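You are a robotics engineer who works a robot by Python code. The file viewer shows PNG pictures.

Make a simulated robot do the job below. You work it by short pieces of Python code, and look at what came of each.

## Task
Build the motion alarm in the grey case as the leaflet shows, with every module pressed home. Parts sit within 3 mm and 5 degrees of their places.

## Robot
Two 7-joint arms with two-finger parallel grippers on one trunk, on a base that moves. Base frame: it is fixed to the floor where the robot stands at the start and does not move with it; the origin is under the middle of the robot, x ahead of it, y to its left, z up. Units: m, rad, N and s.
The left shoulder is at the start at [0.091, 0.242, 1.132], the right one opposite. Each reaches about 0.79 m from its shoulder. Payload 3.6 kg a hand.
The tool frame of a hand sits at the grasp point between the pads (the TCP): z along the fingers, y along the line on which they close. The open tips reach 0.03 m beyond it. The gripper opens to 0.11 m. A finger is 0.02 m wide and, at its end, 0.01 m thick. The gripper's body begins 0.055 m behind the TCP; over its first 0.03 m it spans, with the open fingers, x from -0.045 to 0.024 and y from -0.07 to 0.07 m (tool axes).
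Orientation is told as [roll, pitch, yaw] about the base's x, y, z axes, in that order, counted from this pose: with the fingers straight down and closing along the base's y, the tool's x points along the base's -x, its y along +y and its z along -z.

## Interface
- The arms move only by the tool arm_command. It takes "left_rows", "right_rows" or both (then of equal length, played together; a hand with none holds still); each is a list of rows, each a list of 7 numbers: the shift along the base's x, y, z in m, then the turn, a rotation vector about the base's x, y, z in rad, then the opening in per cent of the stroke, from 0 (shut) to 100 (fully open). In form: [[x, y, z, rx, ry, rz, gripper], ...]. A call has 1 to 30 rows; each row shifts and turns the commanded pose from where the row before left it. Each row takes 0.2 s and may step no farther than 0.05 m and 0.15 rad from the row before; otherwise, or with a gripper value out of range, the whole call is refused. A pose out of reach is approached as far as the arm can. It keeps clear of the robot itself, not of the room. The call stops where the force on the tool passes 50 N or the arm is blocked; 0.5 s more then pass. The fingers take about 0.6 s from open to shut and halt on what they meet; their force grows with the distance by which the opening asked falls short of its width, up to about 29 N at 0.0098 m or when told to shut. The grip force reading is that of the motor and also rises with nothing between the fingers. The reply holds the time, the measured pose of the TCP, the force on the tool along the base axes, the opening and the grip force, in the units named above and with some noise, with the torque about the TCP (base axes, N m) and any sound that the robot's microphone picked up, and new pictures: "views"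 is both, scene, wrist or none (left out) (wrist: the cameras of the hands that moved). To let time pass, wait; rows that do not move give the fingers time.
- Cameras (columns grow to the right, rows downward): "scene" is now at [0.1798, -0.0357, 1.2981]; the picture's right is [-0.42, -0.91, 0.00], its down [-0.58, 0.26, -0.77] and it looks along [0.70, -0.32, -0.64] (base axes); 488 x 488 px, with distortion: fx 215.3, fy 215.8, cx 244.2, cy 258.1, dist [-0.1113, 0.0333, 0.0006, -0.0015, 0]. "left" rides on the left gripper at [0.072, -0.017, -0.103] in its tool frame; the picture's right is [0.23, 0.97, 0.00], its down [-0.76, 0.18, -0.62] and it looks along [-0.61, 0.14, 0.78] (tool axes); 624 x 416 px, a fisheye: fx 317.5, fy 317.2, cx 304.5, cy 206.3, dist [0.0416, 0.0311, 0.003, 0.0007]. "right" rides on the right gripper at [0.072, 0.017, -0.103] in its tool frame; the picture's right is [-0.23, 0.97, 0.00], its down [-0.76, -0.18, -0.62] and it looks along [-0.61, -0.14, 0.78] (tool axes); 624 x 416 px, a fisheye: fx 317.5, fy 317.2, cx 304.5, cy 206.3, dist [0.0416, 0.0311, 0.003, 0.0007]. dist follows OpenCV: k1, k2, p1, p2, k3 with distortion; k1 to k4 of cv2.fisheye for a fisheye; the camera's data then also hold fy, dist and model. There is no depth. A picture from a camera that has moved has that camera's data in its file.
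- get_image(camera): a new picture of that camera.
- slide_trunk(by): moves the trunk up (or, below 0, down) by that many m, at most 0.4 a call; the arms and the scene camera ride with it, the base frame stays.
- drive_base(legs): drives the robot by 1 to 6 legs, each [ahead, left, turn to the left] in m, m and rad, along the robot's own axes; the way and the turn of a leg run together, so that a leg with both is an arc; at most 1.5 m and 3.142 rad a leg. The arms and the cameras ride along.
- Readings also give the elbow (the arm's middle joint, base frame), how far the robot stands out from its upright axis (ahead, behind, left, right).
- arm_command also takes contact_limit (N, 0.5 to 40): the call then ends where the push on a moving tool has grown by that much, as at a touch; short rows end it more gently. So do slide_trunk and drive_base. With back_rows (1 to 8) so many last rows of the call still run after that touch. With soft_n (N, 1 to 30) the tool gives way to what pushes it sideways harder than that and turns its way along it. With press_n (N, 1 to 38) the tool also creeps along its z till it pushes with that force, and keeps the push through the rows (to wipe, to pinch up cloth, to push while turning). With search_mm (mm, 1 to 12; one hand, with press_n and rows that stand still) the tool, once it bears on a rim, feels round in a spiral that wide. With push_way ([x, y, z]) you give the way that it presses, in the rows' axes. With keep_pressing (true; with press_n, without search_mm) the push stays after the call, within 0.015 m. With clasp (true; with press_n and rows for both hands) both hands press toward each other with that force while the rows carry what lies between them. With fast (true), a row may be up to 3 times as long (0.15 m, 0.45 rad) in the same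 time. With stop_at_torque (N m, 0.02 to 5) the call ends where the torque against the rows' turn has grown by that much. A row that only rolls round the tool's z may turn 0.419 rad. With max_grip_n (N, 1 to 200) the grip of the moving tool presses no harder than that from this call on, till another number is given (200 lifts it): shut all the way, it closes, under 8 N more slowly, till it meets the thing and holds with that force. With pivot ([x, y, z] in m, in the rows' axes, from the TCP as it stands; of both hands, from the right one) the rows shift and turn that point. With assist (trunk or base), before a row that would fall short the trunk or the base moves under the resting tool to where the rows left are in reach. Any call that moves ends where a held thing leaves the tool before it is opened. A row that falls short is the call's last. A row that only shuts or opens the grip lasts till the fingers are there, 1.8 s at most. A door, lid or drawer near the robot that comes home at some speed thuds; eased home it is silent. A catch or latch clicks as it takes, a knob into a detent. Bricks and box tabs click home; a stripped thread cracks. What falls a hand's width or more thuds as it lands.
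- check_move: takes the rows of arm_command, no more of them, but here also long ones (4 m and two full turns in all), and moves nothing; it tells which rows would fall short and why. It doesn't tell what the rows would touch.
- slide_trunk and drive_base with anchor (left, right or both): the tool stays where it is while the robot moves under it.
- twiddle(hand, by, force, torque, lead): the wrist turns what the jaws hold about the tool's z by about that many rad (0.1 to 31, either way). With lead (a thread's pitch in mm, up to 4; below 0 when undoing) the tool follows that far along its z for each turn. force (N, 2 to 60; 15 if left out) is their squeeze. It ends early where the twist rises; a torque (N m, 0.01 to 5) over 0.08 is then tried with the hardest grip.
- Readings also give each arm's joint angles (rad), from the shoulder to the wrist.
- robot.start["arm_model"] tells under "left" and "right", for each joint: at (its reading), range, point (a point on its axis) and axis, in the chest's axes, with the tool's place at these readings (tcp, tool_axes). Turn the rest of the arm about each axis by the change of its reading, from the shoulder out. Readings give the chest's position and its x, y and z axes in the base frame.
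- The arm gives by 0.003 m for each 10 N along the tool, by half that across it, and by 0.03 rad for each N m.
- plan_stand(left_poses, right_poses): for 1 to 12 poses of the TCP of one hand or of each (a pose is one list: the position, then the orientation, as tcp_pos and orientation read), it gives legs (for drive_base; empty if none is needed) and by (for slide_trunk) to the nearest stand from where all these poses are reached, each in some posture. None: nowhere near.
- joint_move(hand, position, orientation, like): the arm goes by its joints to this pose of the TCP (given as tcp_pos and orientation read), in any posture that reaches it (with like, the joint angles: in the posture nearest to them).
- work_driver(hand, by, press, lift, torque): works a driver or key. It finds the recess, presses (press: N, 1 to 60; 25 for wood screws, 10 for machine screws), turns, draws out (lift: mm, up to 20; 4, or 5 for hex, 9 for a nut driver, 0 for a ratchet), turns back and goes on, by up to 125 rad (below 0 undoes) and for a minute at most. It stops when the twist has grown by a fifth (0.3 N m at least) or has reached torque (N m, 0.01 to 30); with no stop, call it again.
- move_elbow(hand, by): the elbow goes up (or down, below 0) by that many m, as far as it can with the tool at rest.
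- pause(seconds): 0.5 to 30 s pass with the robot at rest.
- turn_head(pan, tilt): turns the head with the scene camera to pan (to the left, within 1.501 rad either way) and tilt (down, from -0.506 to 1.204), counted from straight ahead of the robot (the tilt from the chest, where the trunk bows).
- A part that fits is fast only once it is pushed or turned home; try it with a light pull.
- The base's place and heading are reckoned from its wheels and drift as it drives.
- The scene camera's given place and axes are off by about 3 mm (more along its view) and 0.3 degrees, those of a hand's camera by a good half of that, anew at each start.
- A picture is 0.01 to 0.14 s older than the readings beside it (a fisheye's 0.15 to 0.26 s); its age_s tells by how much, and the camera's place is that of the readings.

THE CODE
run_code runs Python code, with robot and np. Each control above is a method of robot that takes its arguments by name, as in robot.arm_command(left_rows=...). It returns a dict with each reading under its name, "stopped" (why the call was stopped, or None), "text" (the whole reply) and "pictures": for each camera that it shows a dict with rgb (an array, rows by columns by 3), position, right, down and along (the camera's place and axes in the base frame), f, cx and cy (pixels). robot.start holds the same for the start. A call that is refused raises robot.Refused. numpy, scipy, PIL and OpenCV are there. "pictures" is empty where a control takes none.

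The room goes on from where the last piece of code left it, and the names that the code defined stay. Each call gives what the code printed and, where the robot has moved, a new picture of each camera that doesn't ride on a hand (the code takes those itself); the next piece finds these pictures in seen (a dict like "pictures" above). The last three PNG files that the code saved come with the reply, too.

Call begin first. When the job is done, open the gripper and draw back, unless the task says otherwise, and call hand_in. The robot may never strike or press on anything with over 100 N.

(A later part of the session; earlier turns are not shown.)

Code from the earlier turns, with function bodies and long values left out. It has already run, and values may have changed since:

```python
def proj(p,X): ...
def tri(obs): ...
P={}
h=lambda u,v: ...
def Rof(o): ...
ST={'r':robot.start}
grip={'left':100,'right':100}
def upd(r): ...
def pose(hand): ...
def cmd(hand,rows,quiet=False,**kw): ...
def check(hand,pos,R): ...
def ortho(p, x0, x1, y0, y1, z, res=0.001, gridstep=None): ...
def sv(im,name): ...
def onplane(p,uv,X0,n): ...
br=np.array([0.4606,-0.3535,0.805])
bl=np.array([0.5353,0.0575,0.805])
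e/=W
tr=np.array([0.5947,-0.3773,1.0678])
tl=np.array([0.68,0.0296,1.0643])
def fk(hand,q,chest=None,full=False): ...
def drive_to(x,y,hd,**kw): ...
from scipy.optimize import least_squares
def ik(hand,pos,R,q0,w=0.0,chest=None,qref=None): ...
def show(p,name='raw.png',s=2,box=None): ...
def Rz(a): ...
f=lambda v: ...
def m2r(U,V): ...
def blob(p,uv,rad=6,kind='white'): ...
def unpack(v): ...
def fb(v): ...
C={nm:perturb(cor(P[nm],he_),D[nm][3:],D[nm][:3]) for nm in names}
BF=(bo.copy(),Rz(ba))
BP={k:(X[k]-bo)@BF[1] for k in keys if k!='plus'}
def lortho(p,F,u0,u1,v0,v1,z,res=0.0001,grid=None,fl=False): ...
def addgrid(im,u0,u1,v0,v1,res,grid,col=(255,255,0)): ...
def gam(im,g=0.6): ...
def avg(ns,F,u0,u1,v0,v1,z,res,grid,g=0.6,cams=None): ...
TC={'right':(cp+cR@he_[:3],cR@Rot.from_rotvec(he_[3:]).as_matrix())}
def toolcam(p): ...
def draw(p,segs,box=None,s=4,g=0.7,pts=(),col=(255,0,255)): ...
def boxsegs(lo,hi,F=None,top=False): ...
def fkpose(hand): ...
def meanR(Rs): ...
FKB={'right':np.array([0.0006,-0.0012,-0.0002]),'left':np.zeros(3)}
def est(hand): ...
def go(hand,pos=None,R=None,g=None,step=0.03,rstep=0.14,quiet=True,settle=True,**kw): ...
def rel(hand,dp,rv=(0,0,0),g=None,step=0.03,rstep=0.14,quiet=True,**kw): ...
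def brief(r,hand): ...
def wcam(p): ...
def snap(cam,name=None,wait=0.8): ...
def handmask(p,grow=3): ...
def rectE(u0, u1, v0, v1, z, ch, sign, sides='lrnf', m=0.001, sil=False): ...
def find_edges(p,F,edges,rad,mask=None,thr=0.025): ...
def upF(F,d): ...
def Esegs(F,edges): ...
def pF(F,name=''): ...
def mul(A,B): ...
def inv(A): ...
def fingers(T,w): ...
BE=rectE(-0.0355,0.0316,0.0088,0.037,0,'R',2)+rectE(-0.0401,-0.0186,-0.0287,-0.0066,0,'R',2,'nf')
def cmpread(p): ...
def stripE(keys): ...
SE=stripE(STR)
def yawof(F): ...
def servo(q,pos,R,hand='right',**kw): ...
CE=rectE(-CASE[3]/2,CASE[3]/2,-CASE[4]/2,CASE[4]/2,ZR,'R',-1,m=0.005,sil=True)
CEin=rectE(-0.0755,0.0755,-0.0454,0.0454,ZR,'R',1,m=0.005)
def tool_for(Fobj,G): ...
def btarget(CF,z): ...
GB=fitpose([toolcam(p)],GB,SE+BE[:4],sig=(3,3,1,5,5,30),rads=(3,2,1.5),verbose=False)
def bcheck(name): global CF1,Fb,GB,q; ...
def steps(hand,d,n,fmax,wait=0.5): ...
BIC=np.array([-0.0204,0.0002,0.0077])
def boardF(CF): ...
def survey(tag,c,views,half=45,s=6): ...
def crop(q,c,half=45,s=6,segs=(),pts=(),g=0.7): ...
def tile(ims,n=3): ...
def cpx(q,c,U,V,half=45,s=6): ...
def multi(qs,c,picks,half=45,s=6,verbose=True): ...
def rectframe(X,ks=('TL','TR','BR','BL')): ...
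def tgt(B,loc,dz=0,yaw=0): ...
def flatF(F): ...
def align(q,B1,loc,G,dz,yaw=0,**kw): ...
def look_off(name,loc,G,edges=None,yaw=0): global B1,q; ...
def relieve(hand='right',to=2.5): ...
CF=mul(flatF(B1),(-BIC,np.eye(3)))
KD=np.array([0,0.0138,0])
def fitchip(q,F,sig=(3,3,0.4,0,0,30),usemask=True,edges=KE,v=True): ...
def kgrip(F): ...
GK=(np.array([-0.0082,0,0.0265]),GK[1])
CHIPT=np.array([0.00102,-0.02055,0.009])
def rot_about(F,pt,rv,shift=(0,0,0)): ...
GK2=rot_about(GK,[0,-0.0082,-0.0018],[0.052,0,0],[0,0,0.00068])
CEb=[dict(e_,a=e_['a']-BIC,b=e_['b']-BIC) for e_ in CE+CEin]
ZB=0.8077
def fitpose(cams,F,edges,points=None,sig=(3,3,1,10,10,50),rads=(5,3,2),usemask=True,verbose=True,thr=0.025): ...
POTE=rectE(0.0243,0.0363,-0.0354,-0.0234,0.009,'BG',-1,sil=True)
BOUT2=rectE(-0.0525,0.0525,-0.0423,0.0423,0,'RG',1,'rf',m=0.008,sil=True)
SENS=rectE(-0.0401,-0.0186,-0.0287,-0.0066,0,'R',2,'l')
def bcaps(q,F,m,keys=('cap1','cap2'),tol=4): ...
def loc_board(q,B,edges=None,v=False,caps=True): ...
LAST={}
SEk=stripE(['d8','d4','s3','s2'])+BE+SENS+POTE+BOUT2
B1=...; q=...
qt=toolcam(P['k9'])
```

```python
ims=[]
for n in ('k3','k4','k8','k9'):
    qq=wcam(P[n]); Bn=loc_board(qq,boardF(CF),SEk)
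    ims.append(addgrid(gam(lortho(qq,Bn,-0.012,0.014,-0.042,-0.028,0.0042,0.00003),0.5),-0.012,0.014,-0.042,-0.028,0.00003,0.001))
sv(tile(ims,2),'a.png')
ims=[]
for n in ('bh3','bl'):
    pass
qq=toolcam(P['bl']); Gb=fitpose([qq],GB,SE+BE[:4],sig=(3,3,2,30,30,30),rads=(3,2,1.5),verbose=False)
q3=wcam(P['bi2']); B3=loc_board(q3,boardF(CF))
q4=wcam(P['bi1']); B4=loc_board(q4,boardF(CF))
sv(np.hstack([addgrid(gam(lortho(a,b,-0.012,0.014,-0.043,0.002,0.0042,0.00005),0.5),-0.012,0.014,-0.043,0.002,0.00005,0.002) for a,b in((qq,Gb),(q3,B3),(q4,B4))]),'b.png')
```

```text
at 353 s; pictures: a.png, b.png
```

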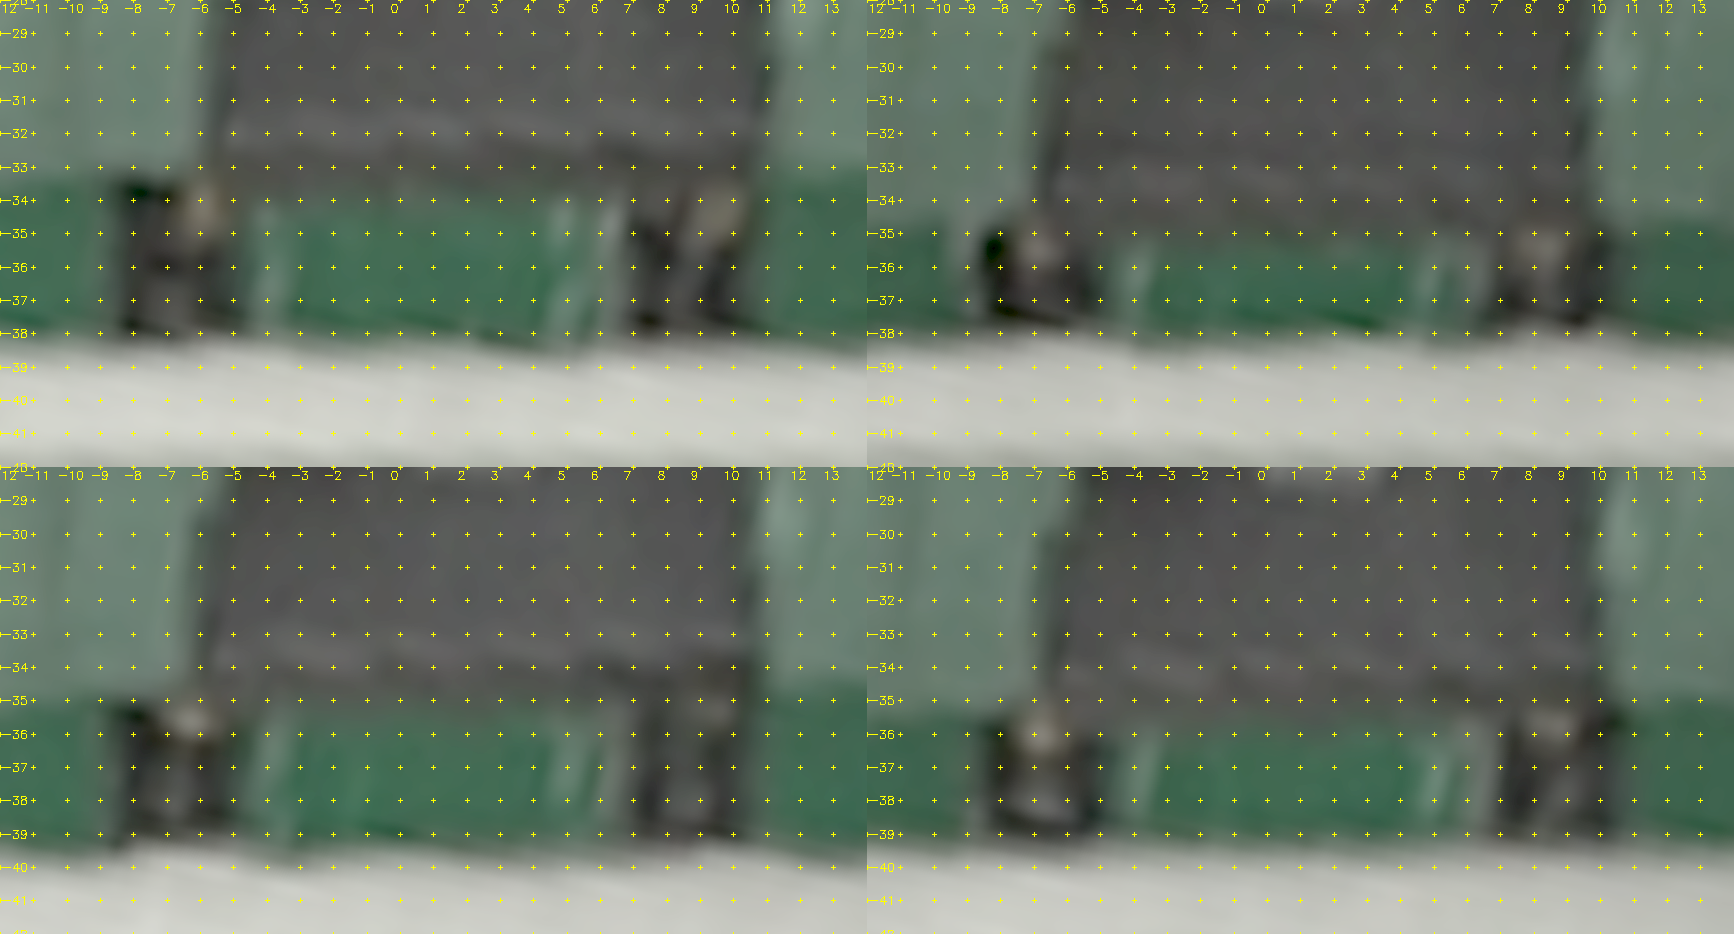

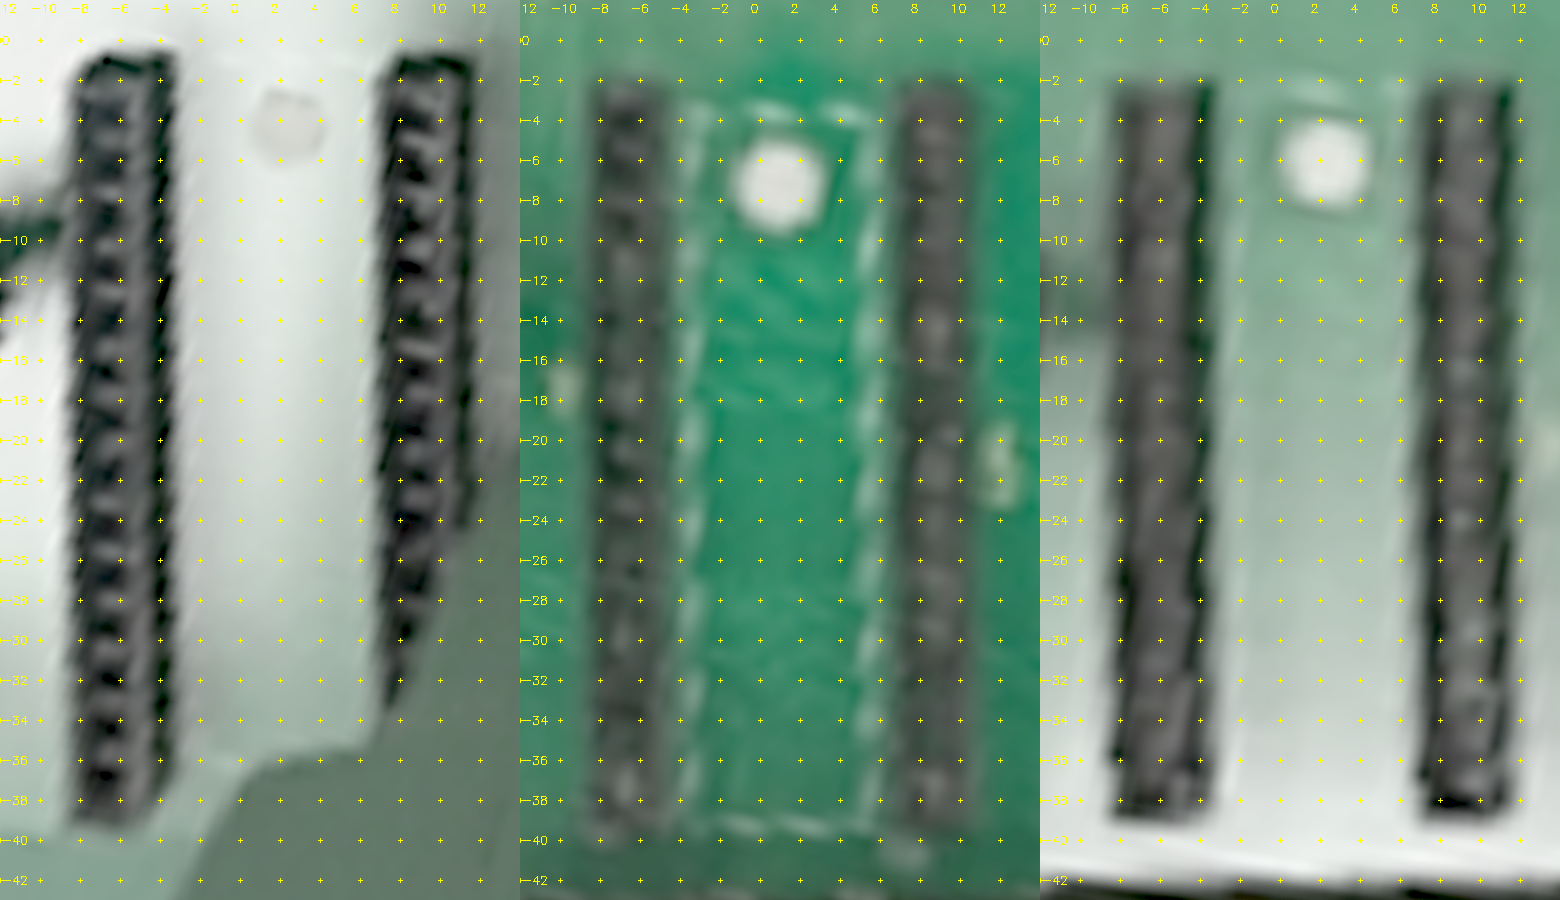

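```python
rel('right',[0,0,0.003])
rel('right',B1[1]@np.array([-0.0002,-0.001,0]),(0,0,-0.004))
off=look_off('k10',CHIPT,GK2,SEk)
im1=addgrid(gam(lortho(q,B1,-0.012,0.014,-0.042,-0.028,0.0042,0.00003),0.5),-0.012,0.014,-0.042,-0.028,0.00003,0.001)
r=steps('right',(0,0,-0.0007),14,4)
off=look_off('k11',CHIPT,GK2,SEk)
qt=toolcam(P['k11']); print(blob(qt,proj(qt,GK2[0]+GK2[1]@KD),8))
im2=addgrid(gam(lortho(q,B1,-0.012,0.014,-0.042,-0.028,0.0042,0.00003),0.5),-0.012,0.014,-0.042,-0.028,0.00003,0.001)
sv(tile([im1,im2],2),'a.png')
```

```text
off [-0.8 -1.5  6. ] rpy [-0.0026  0.0015 -0.0002]
0 fk [ 425.3 -605.8  849.2] z 0.8481 F [ 1.1  0.4 -0.6] T [0.02, 0.01, -0.02] w 0.0149 []
1 fk [ 425.1 -605.5  848. ] z 0.8483 F [-1.1  0.2  0.8] T [0.0, 0.0, -0.01] w 0.0149 []
2 fk [ 424.4 -606.1  847.3] z 0.8473 F [ 0.5 -0.7  0. ] T [0.04, 0.04, -0.02] w 0.0149 []
3 fk [ 424.5 -606.7  846.6] z 0.8468 F [-0.3  1.2  0.7] T [0.0, -0.01, -0.01] w 0.0149 []
4 fk [ 425.3 -606.3  846.5] z 0.8459 F [-0.6 -0.3 -0.4] T [0.02, 0.01, 0.01] w 0.0149 []
5 fk [ 424.4 -606.2  845.5] z 0.8454 F [-1.1 -0.5  1.3] T [0.0, 0.04, -0.04] w 0.0149 ['heard: snap']
6 fk [ 424.4 -606.2  845.4] z 0.8454 F [-0.4  0.3  1.7] T [-0.01, 0.07, 0.01] w 0.0149 []
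7 fk [ 424.9 -605.8  845.3] z 0.8453 F [-0.9  0.2  4.3] T [-0.02, 0.1, -0.02] w 0.0149 []
off [-0.3 -2.   2.3] rpy [-0.0044  0.0012 -0.0014]
[318.9422 195.1491]
at 362 s; pictures: scene, a.png
```

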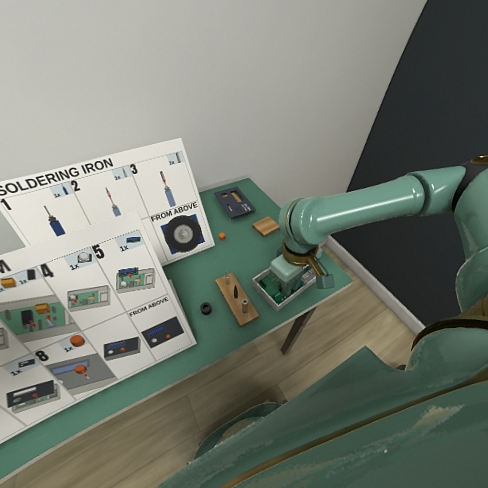

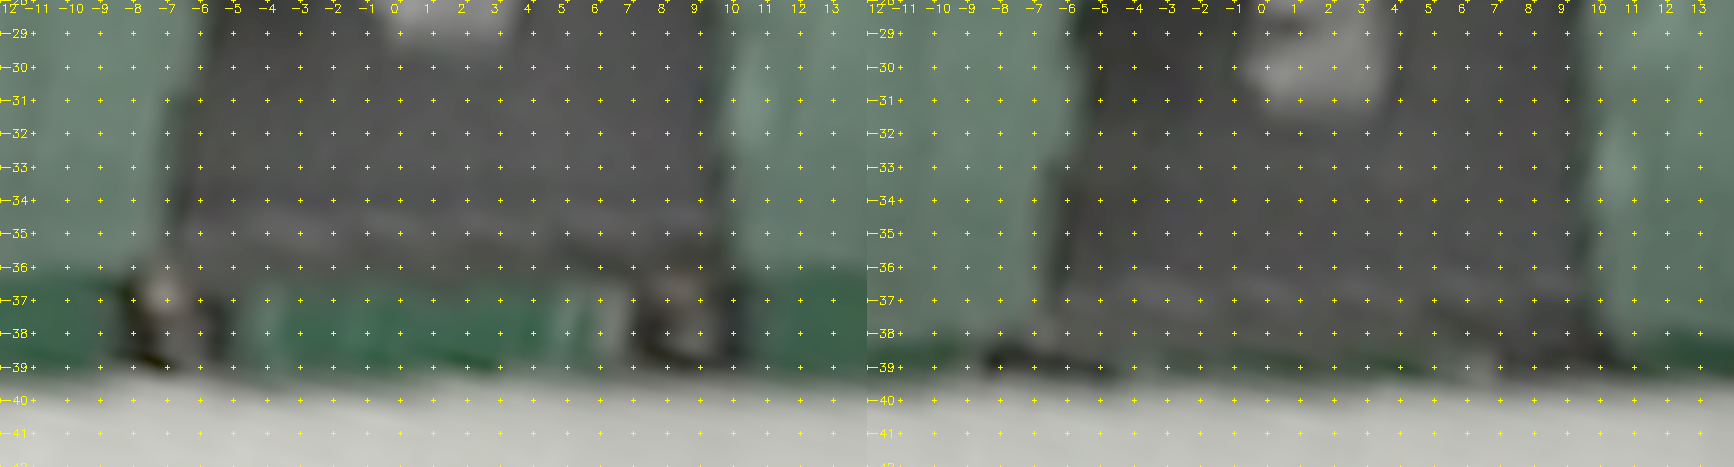

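```python
relieve(to=1.5)
cmd('right',[[0,0,0,0,0,0,17]])
r=rel('right',[0,0,0.045],step=0.008,quiet=False)
cmd('right',[[0,0,0,0,0,0,70]],quiet=True)
CF=flatF(LAST['case']); CF=(np.r_[CF[0][:2],0.8],CF[1])
cpos=B1[0]+B1[1]@CHIPT
qs,ims=survey('ci',cpos,[(-0.03,0.0,0.885,0.1),(1.54,0.01,0.90,0),(3.11,0.02,0.885,0),(3.11,0.05,0.89,-0.25)],half=60,s=4)
sv(tile(ims,2),'a.png')
Bs=[loc_board(x,boardF(CF),SEk) for x in qs]
def incam(q,F):
    o=dict(q); o['position']=F[1].T@(q['position']-F[0])
    for k in('right','down','along'): o[k]=F[1].T@q[k]
    return o
qb=[incam(x,b) for x,b in zip(qs,Bs)]
print('dot',tri([(x,blob(x,proj(x,CHIPT+KD),7)) for x in qb]))
```

```text
right t 365.4 pos [0.4256, -0.606, 0.8449] ori [0.002, 0.055, -0.027] F [0.8, 0.4, -0.6] T [0.02, -0.01, 0.03] w 0.0149 ff 29.3 
right t 366.2 pos [0.4256, -0.6055, 0.8452] ori [0.002, 0.055, -0.027] F [0.7, -0.5, -0.6] T [0.0, 0.01, 0.01] w 0.0188 ff 0.0 
right t 367.8 pos [0.4255, -0.605, 0.8907] ori [0.002, 0.055, -0.027] F [-0.3, 0.2, -0.3] T [0.0, 0.01, -0.01] w 0.0188 ff 0.1 
dot (array([ 0.0009, -0.0067,  0.0088]), [array([ 0., -0.]), array([-0.1, -0.1]), array([-0.1, -0.1]), array([-0. ,  0.2])])
at 381 s; pictures: scene, a.png
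```

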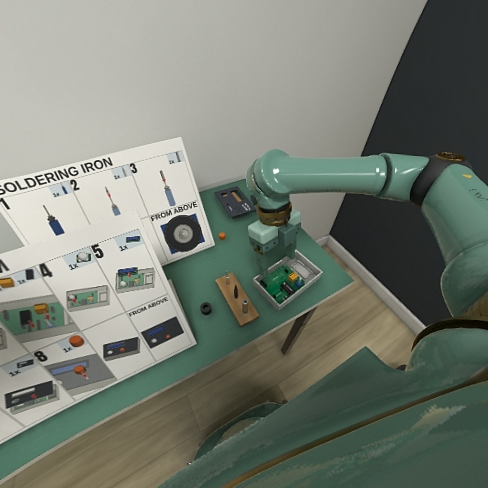

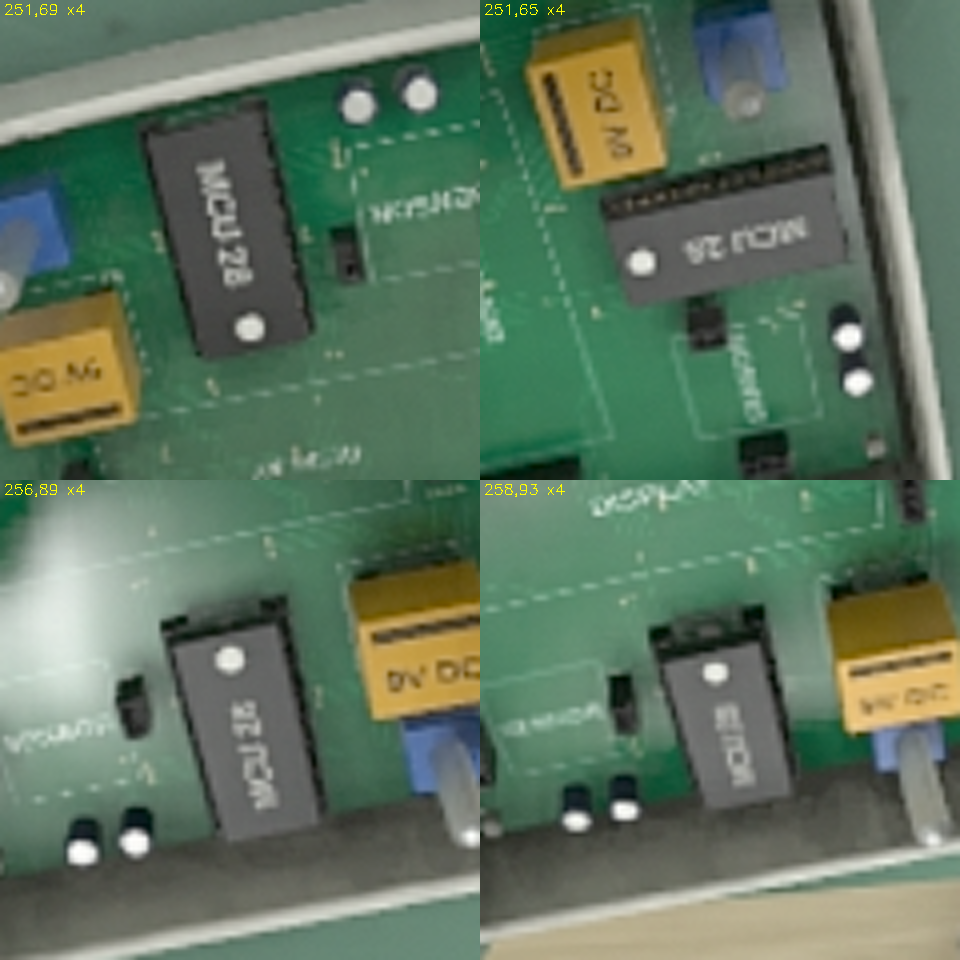

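```python
B1=Bs[2]; 
def press_at(loc,ztop,yaw,fmax=18,edges=None,hover=0.025,caps=True):
    global q,B1
    if grip['right']>0: cmd('right',[[0,0,0,0,0,0,0]],quiet=True)
    tp=lambda B,dz:B[0]+flatF(B)[1]@np.array([loc[0],loc[1],ztop+0.03+dz])
    go('right',tp(B1,hover),Rof([0,0,yawof(B1)+np.pi/2+yaw]))
    q=wcam(snap('right')); B1=loc_board(q,B1,edges,caps=caps)
    servo(q,tp(B1,0.004),Rof([0,0,yawof(B1)+np.pi/2+yaw]),step=0.004,contact_limit=3)
    r=rel('right',[0,0,-0.008],step=0.001,contact_limit=3,quiet=False)
    r=steps('right',(0,0,-0.0012),12,fmax)
    relieve(to=4)
    r=rel('right',[0,0,0.05],step=0.01,quiet=False)
press_at((0.001,-0.0206),0.0088,np.pi,18,SEk,hover=0.03)
```

```text
servo [ -1.5   0.8 -27. ] [-1.  -1.6  2.4]
right t 387.5 pos [0.432, -0.6059, 0.8475] ori [0.001, -0.001, 3.124] F [-0.8, 0.0, 1.5] T [0.0, 0.01, 0.02] w 0.0 ff 22.8 STOP
   > stopped in row 5 (right hand): the force on the tool changed by as much as was asked; the commanded pose now lies on the row's line, as far along as the tool got
0 fk [ 430.3 -606.8  847.3] z 0.8475 F [ 1.2 -1.5  1.1] T [-0.05, -0.05, 0.0] w 0.0 []
1 fk [ 430.5 -607.6  847.8] z 0.8481 F [ 1.3 -0.9  6.5] T [-0.02, -0.05, 0.0] w 0.0 []
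2 fk [ 430.8 -605.5  848. ] z 0.848 F [-0.8 -2.1 10.2] T [-0.05, 0.03, 0.01] w 0.0 []
3 fk [ 430.5 -605.2  847.7] z 0.848 F [ 2.  -0.9 11.9] T [-0.07, -0.07, 0.01] w 0.0 []
4 fk [ 430.5 -605.1  847.7] z 0.848 F [-0.2 -0.2 14.4] T [-0.04, 0.01, 0.01] w 0.0 []
5 fk [ 431.  -605.7  848.2] z 0.8479 F [-0.9  0.2 20. ] T [0.01, 0.0, 0.01] w 0.0 []
right t 394.3 pos [0.4302, -0.6059, 0.8481] ori [-0.002, 0.001, 3.125] F [0.4, 0.4, 2.6] T [0.01, -0.03, 0.0] w 0.0 ff 22.6 
right t 395.8 pos [0.4306, -0.6061, 0.8962] ori [-0.002, 0.002, 3.122] F [0.4, 0.0, 0.5] T [0.01, 0.0, 0.03] w 0.0 ff 22.4
at 396 s; pictures: scene
```

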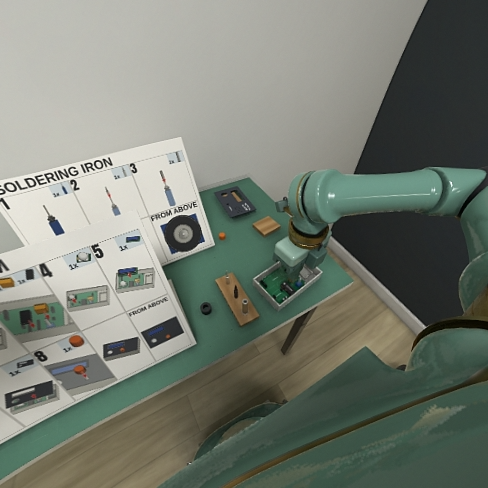

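```python
def rob2w(v):
    x,y,hd=ST['r']['robot x, y, heading']; return np.array([x,y,0])+Rz(hd)@np.array(v,float)
def hd(): return ST['r']['robot x, y, heading'][2]
STAND_R=list(ST['r']['robot x, y, heading']); print(STAND_R)
go('right',[0.46,-0.63,0.98],Rof([0,0,1.5]),g=60)
r=go('right',rob2w([0.40,-0.33,1.15]),Rof([0,0,0.5]),quiet=False); print(r['right_joint angles'],r['right_elbow'],r['left_tcp_pos'],r['left_elbow'],r['stands out'])
upd(robot.turn_head(pan=0.4,tilt=0.7))
r=drive_to(0.14,0.02,-0.18)
r=drive_to(0.2255,0.02,-0.6)
print(r['left_tcp_pos'],r['left_orientation'],r['left_joint angles'],r['left_elbow'])
```

```text
[0.1247, -0.2829, -0.181]
right t 401.6 pos [0.4594, -0.6781, 1.1422] ori [-0.003, 0.0, 0.532] F [0.4, 0.3, 0.4] T [-0.01, -0.01, -0.01] w 0.0665 ff 0.1 
   > right hand out of reach, approached as far as the arm can: row 8 (row 8: joint 1, 5 at its end (1 is at the shoulder); short by 0.007 m and 0.035 rad)
[2.957, 1.044, -2.34, 1.967, 2.857, -2.073, 0.723] [0.2031, -0.8046, 1.2828] [0.4721, -0.0899, 1.1713] [0.4114, 0.1762, 1.2649] [0.458, 0.32, 0.565, 0.578]
base [0.1375, 0.0293, -0.179] stopped None chest [0.2087, 0.0136, 1.1343]
right t 405.9 pos [0.4763, -0.3668, 1.1436] ori [-0.005, 0.004, 0.535] F [0.4, 0.1, 0.7] T [-0.02, 0.0, 0.0] w 0.0665 ff 0.2 
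base [0.2279, 0.0129, -0.606] stopped None chest [0.2868, -0.0241, 1.1343]
right t 408.9 pos [0.3729, -0.4818, 1.1431] ori [-0.006, 0.005, 0.113] F [0.8, 0.4, -0.1] T [-0.02, -0.01, 0.03] w 0.0665 ff 0.1 
[0.6262, 0.0479, 1.1695] [-0.004, -0.001, 0.001] [2.676, 1.073, -1.677, 2.229, -1.648, 2.318, -2.147] [0.6788, 0.3158, 1.2701]
at 409 s; pictures: scene
```

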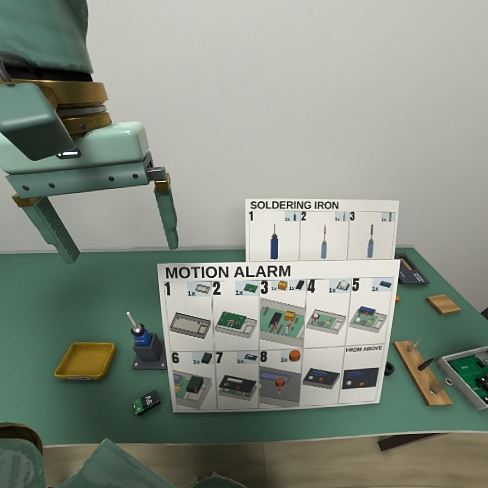

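```python
TC['left']=(np.array([0.0717,-0.0169,-0.1026]),np.array([[0.2272,0.9738,0.0],[-0.7615,0.1776,-0.6233],[-0.607,0.1417,0.782]]).T)
U_,_,V_=np.linalg.svd(TC['left'][1]); TC['left']=(TC['left'][0],U_@V_); print(np.linalg.det(TC['left'][1]))
FKB['left']=pose('left')[0]-fkpose('left')[0]; print(FKB)
check('left',[0.79,0.02,1.14],Rof([0,0.25,-0.4]))
r=go('left',[0.79,0.02,1.14],Rof([0,0.25,-0.4]),quiet=False); print(r['left_joint angles'],r['left_elbow'])
q=wcam(snap('left','L1')); C['L1']=q; show(q)
sv(ortho(q,0.55,1.1,-0.3,0.25,0.81,0.0005,0.05),'o.png')
```

```text
1.0
{'right': array([ 0.0006, -0.0012, -0.0002]), 'left': array([ 0.0013,  0.0008, -0.0016])}
left hand would fall short: row 2 (row 2: joint 7 at its end (1 is at the shoulder); short by 0.025 m and 0.07 rad; another posture of the arm reaches the last pose; with assist the robot looks for a place from which the rows are in reach)
left t 411.2 pos [0.7647, 0.0243, 1.1465] ori [0.003, 0.21, -0.335] F [0.5, -0.5, -0.6] T [-0.02, 0.01, -0.02] w 0.11 ff 0.1 
   > left hand out of reach, approached as far as the arm can: row 6 (row 6: joint 7 at its end (1 is at the shoulder); short by 0.026 m and 0.07 rad)
[2.735, 0.881, -2.253, 1.695, -1.625, 2.211, -3.009] [0.6837, 0.2733, 1.2975]
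at 412 s; pictures: scene, raw.png, o.png
```

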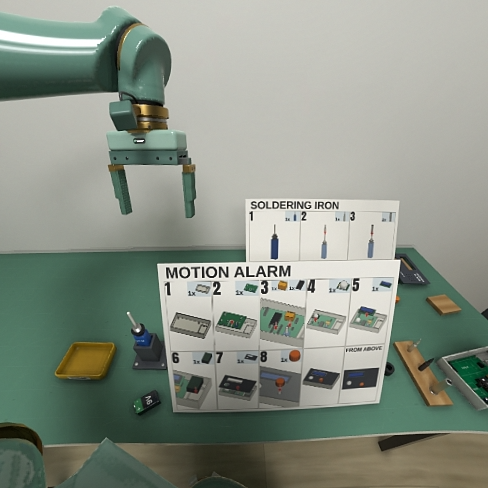

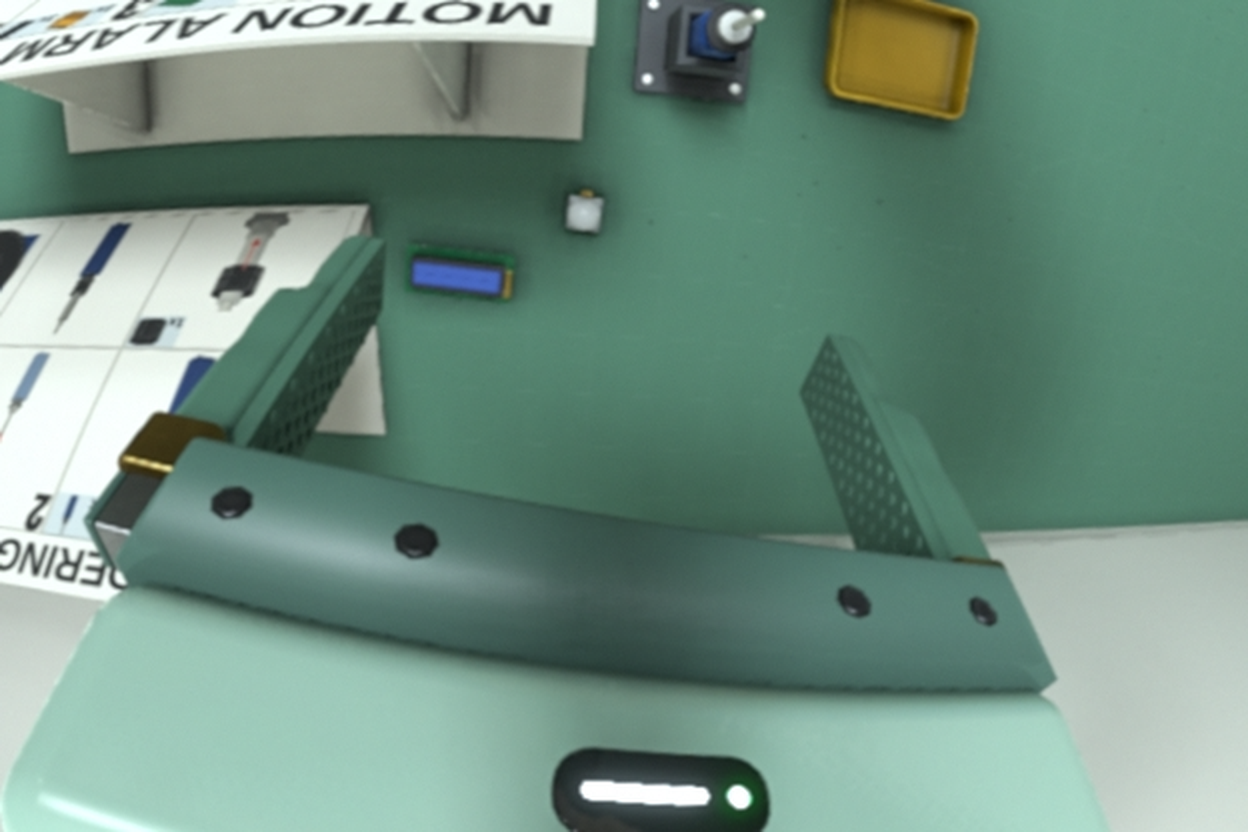

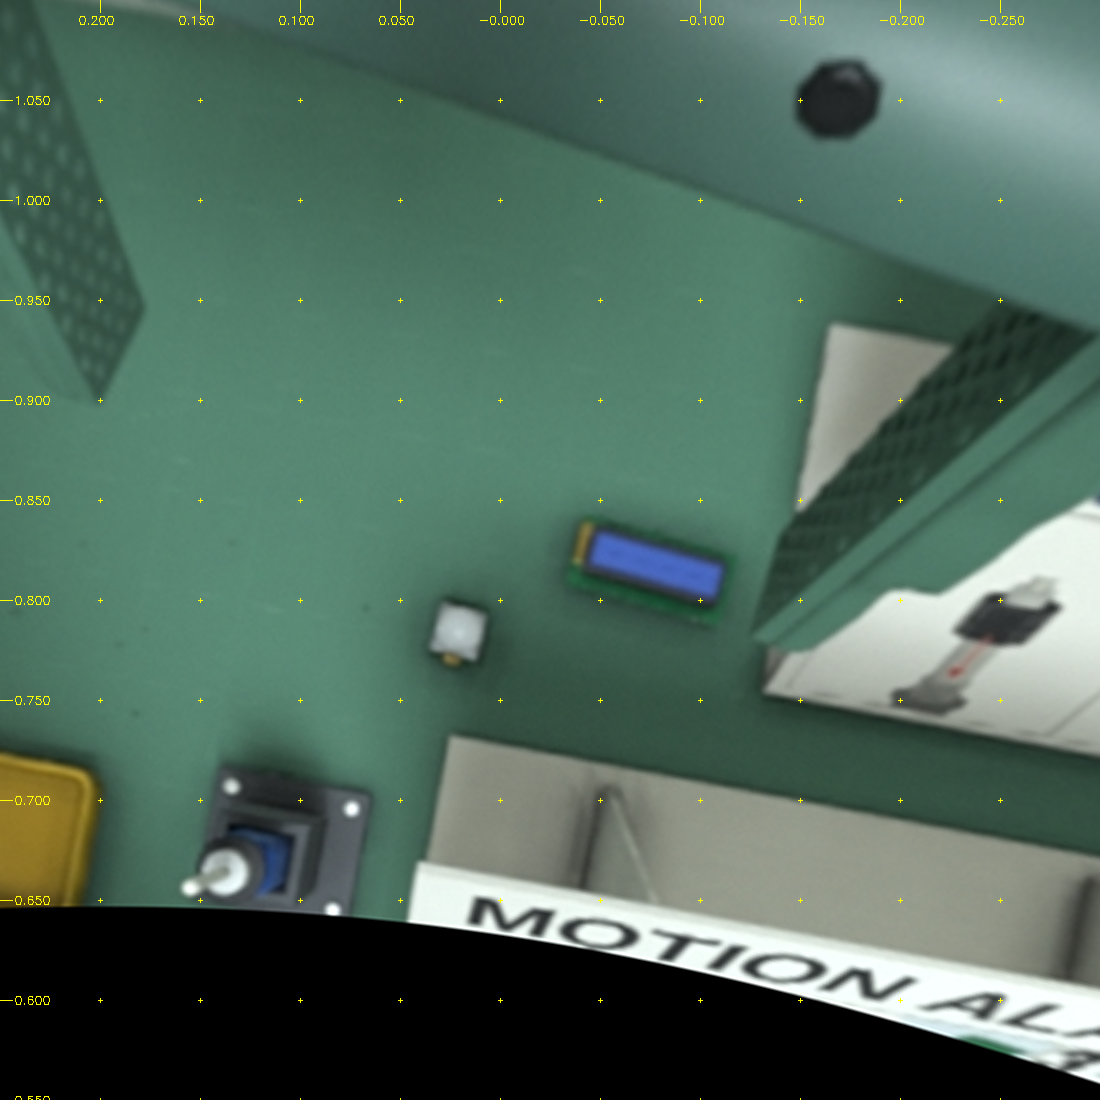

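```python
L1=C['L1']; sc=seen['scene']
print('iron tip',tri([(L1,h(758,15)),(P['h2'],h(395,188)),(P['s1'],h(254,530))]))
print('leaf1 TL',tri([(L1,h(593,44)),(sc,np.array([157,263]))]))
print('leaf2 TL',tri([(P['s1'],h(419,371)),(sc,np.array([246,199])),(P['h2'],h(628,-10))][:2]), onplane(sc,np.array([246,199]),np.array([0.753,-0.132,0.81]),e))
def quad(a,b,c,d,n=25):
    s,t=np.meshgrid(np.linspace(0,1,n),np.linspace(0,1,n)); s=s.reshape(-1,1); t=t.reshape(-1,1)
    a,b,c,d=map(np.array,(a,b,c,d)); return (a*(1-s)+b*s)*(1-t)+(d*(1-s)+c*s)*t
OB={'leaf1':quad(bl,br,tr,tl,40),'leaf2':quad([0.753,-0.132,0.805],[0.673,-0.546,0.805],[0.815,-0.572,1.067],[0.893,-0.157,1.067],40),'iron':np.linspace([0.67,0.105,0.8],[0.67,0.105,1.0],20)}
def segd(Pt,a,b):
    d=b-a; s=np.clip((Pt-a)@d/(d@d),0,1); return np.linalg.norm(Pt-a-s[:,None]*d,axis=1).min()
def clearance(hand,q=None):
    t,Rt,pts=fk(hand,ST['r'][hand+'_joint angles'] if q is None else q,full=True)
    caps={'upper':(pts[1],pts[3],0.07),'fore':(pts[3],pts[5],0.06),'wrist':(pts[5],t-0.11*Rt[:,2],0.055),'body':(t+Rt@[-0.01,-0.045,-0.08],t+Rt@[-0.01,0.045,-0.08],0.043),'cam':(t+Rt@TC[hand][0],t+Rt@(TC[hand][0]+[0.005,0,-0.015]),0.028)}
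    res=sorted((round(segd(o,a,b)-r_,3),k,n) for k,(a,b,r_) in caps.items() for n,o in OB.items())
    return [(float(a),b,c) for a,b,c in res[:3]],np.round(pts[3],3)
def sim(hand,path,q=None):
    q=np.array(ST['r'][hand+'_joint angles']) if q is None else q
    for pos,yaw in path:
        q,e_=ik(hand,np.array(pos),Rof([0,0,yaw]),q,w=0.01); print(pos,yaw,'err',round(e_,4),np.round(q,2),*clearance(hand,q))
    return q
sim('left',[([0.80,0.05,1.14],0.7),([0.80,0.05,1.14],2.0),([0.80,0.04,1.1],2.99),([0.80,0.03,1.0],2.99),([0.78,0.02,0.9],2.99),([0.78,0.02,0.835],2.99),([0.80,0.0,0.9],4.48),([0.815,-0.066,0.9],4.48),([0.815,-0.066,0.835],4.48)])
```

```text
iron tip (array([0.6765, 0.1082, 0.9659]), [array([-1.7,  0. ]), array([-0.8,  0.5]), array([ 0.1, -0.6])])
leaf1 TL (array([0.693 , 0.0323, 1.0566]), [array([ 0.6, -0.2]), array([ 0.3, -0.1])])
leaf2 TL (array([ 0.8852, -0.1644,  1.0674]), [array([ 0., -0.]), array([ 0., -0.])]) [ 0.641  -0.1116  1.1817]
[0.8, 0.05, 1.14] 0.7 err 0.0002 [ 2.74  1.02 -2.2   1.76 -1.82  2.14 -1.96] [(0.151, 'body', 'leaf1'), (0.167, 'wrist', 'leaf1'), (0.168, 'cam', 'leaf1')] [0.68  0.307 1.272]
[0.8, 0.05, 1.14] 2.0 err 0.0002 [ 2.67  1.05 -2.1   1.76 -1.89  2.21 -0.68] [(0.13, 'body', 'leaf1'), (0.167, 'wrist', 'leaf1'), (0.182, 'upper', 'iron')] [0.686 0.307 1.261]
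[0.8, 0.04, 1.1] 2.99 err 0.0002 [ 2.51  1.09 -1.99  1.83 -1.93  2.14  0.41] [(0.115, 'body', 'leaf1'), (0.134, 'wrist', 'leaf1'), (0.173, 'upper', 'iron')] [0.699 0.306 1.235]
[0.8, 0.03, 1.0] 2.99 err 0.0001 [ 2.27  1.13 -2.    1.93 -1.95  1.85  0.62] [(0.067, 'body', 'leaf1'), (0.073, 'wrist', 'leaf1'), (0.11, 'body', 'iron')] [0.711 0.305 1.196]
[0.78, 0.02, 0.9] 2.99 err 0.0001 [ 2.03  1.11 -2.03  2.01 -2.03  1.58  0.85] [(0.041, 'fore', 'leaf1'), (0.046, 'wrist', 'leaf1'), (0.071, 'body', 'iron')] [0.723 0.295 1.16 ]
[0.78, 0.02, 0.835] 2.99 err 0.0 [ 1.87  1.08 -2.05  1.95 -2.08  1.41  0.94] [(0.04, 'fore', 'leaf1'), (0.051, 'fore', 'iron'), (0.053, 'wrist', 'leaf1')] [0.729 0.283 1.135]
[0.8, 0.0, 0.9] 4.48 err 0.0002 [ 1.89  1.06 -1.85  1.89 -2.07  1.66  2.27] [(0.055, 'fore', 'leaf1'), (0.067, 'body', 'leaf1'), (0.069, 'wrist', 'leaf1')] [0.732 0.276 1.144]
[0.815, -0.066, 0.9] 4.48 err 0.0 [ 1.86  0.84 -1.82  1.69 -2.03  1.65  2.28] [(0.02, 'body', 'leaf2'), (0.038, 'wrist', 'leaf2'), (0.059, 'fore', 'leaf1')] [0.749 0.211 1.143]
[0.815, -0.066, 0.835] 4.48 err 0.0 [ 1.72  0.82 -1.83  1.64 -2.07  1.52  2.33] [(0.022, 'body', 'leaf2'), (0.024, 'wrist', 'leaf2'), (0.038, 'fore', 'leaf2')] [0.75  0.203 1.111]
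at 412 s; pictures: none, as the robot has not moved
```

```python
OB['leaf1']=quad(bl,br,tr+[0.01,0,0],[0.693,0.0323,1.064],40)
def lgo(pos,yaw,pitch=0,**kw):
    r=go('left',pos,Rof([0,pitch,yaw]),**kw); print(np.round(pos,3),yaw,np.round(r['left_joint angles'],2),*clearance('left')); return r
lgo([0.80,0.05,1.14],1.3,g=55); lgo([0.82,0.04,1.13],2.99); lgo([0.82,0.03,1.02],2.99,contact_limit=8,step=0.01)
lgo([0.80,0.02,0.92],2.99,contact_limit=8,step=0.01)
q=wcam(snap('left','L2')); C['L2']=q; show(q)
```

```text
[0.8  0.05 1.14] 1.3 [ 2.59  1.07 -1.98  1.76 -1.97  2.28 -1.4 ] [(0.131, 'body', 'leaf1'), (0.16, 'wrist', 'leaf1'), (0.178, 'upper', 'iron')] [0.692 0.307 1.249]
[0.82 0.04 1.13] 2.99 [ 2.41  1.05 -1.82  1.69 -2.08  2.34  0.23] [(0.142, 'body', 'leaf1'), (0.162, 'wrist', 'leaf1'), (0.168, 'upper', 'iron')] [0.707 0.291 1.233]
[0.82 0.03 1.02] 2.99 [ 2.12  1.13 -1.76  1.84 -2.07  2.04  0.47] [(0.078, 'body', 'leaf1'), (0.088, 'wrist', 'leaf1'), (0.124, 'fore', 'leaf1')] [0.718 0.3   1.181]
[0.8  0.02 0.92] 2.99 [ 1.86  1.13 -1.75  1.94 -2.12  1.77  0.7 ] [(0.051, 'fore', 'leaf1'), (0.052, 'wrist', 'leaf1'), (0.073, 'body', 'leaf1')] [0.723 0.298 1.14 ]
at 431 s; pictures: scene, raw.png
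```

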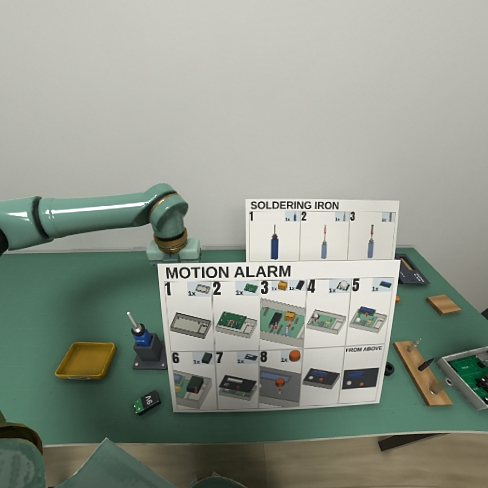

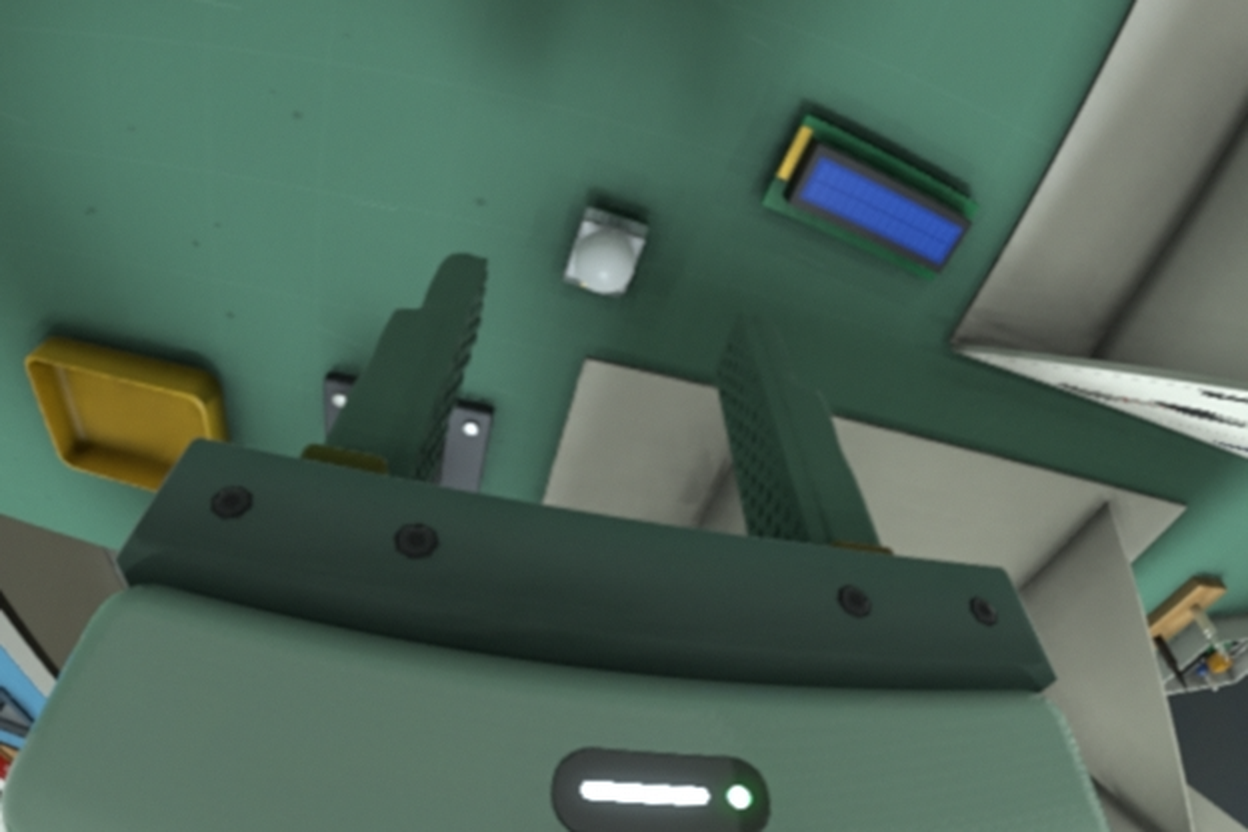

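```python
pc=np.array([0.782,0.02,0.815]); dc=np.array([0.813,-0.076,0.815])
lgo([0.80,0.02,0.88],2.99,contact_limit=6,step=0.01); C['L3']=wcam(snap('left','L3'))
lgo([0.80,0.03,0.885],3.8); C['L4']=wcam(snap('left','L4'))
lgo([0.795,0.035,0.885],4.5); C['L5']=wcam(snap('left','L5'))
lgo([0.815,-0.035,0.89],4.48,contact_limit=6,step=0.01); C['L6']=wcam(snap('left','L6'))
qp=[C[n] for n in('L1','L3','L4','L5')]; qd=[C[n] for n in('L1','L3','L4','L6')]
sv(tile([crop(x,pc,45,6) for x in qp],2),'a.png'); sv(tile([crop(x,dc,90,4) for x in qd],2),'b.png')
```

```text
[0.8  0.02 0.88] 2.99 [ 1.77  1.11 -1.78  1.92 -2.14  1.65  0.76] [(0.04, 'fore', 'leaf1'), (0.051, 'wrist', 'leaf1'), (0.078, 'fore', 'iron')] [0.725 0.293 1.129]
[0.8   0.03  0.885] 3.8 [ 1.69  1.15 -1.66  1.93 -2.19  1.72  1.52] [(0.042, 'fore', 'leaf1'), (0.05, 'wrist', 'leaf1'), (0.061, 'body', 'iron')] [0.719 0.305 1.12 ]
[0.795 0.035 0.885] 4.5 [ 1.66  1.18 -1.62  1.96 -2.2   1.74  2.22] [(0.04, 'fore', 'leaf1'), (0.047, 'wrist', 'leaf1'), (0.056, 'body', 'leaf1')] [0.716 0.31  1.113]
[ 0.815 -0.035  0.89 ] 4.48 [ 1.68  0.95 -1.61  1.76 -2.2   1.78  2.21] [(0.043, 'fore', 'leaf1'), (0.051, 'body', 'leaf2'), (0.065, 'wrist', 'leaf2')] [0.742 0.244 1.11 ]
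at 445 s; pictures: scene, a.png, b.png
```

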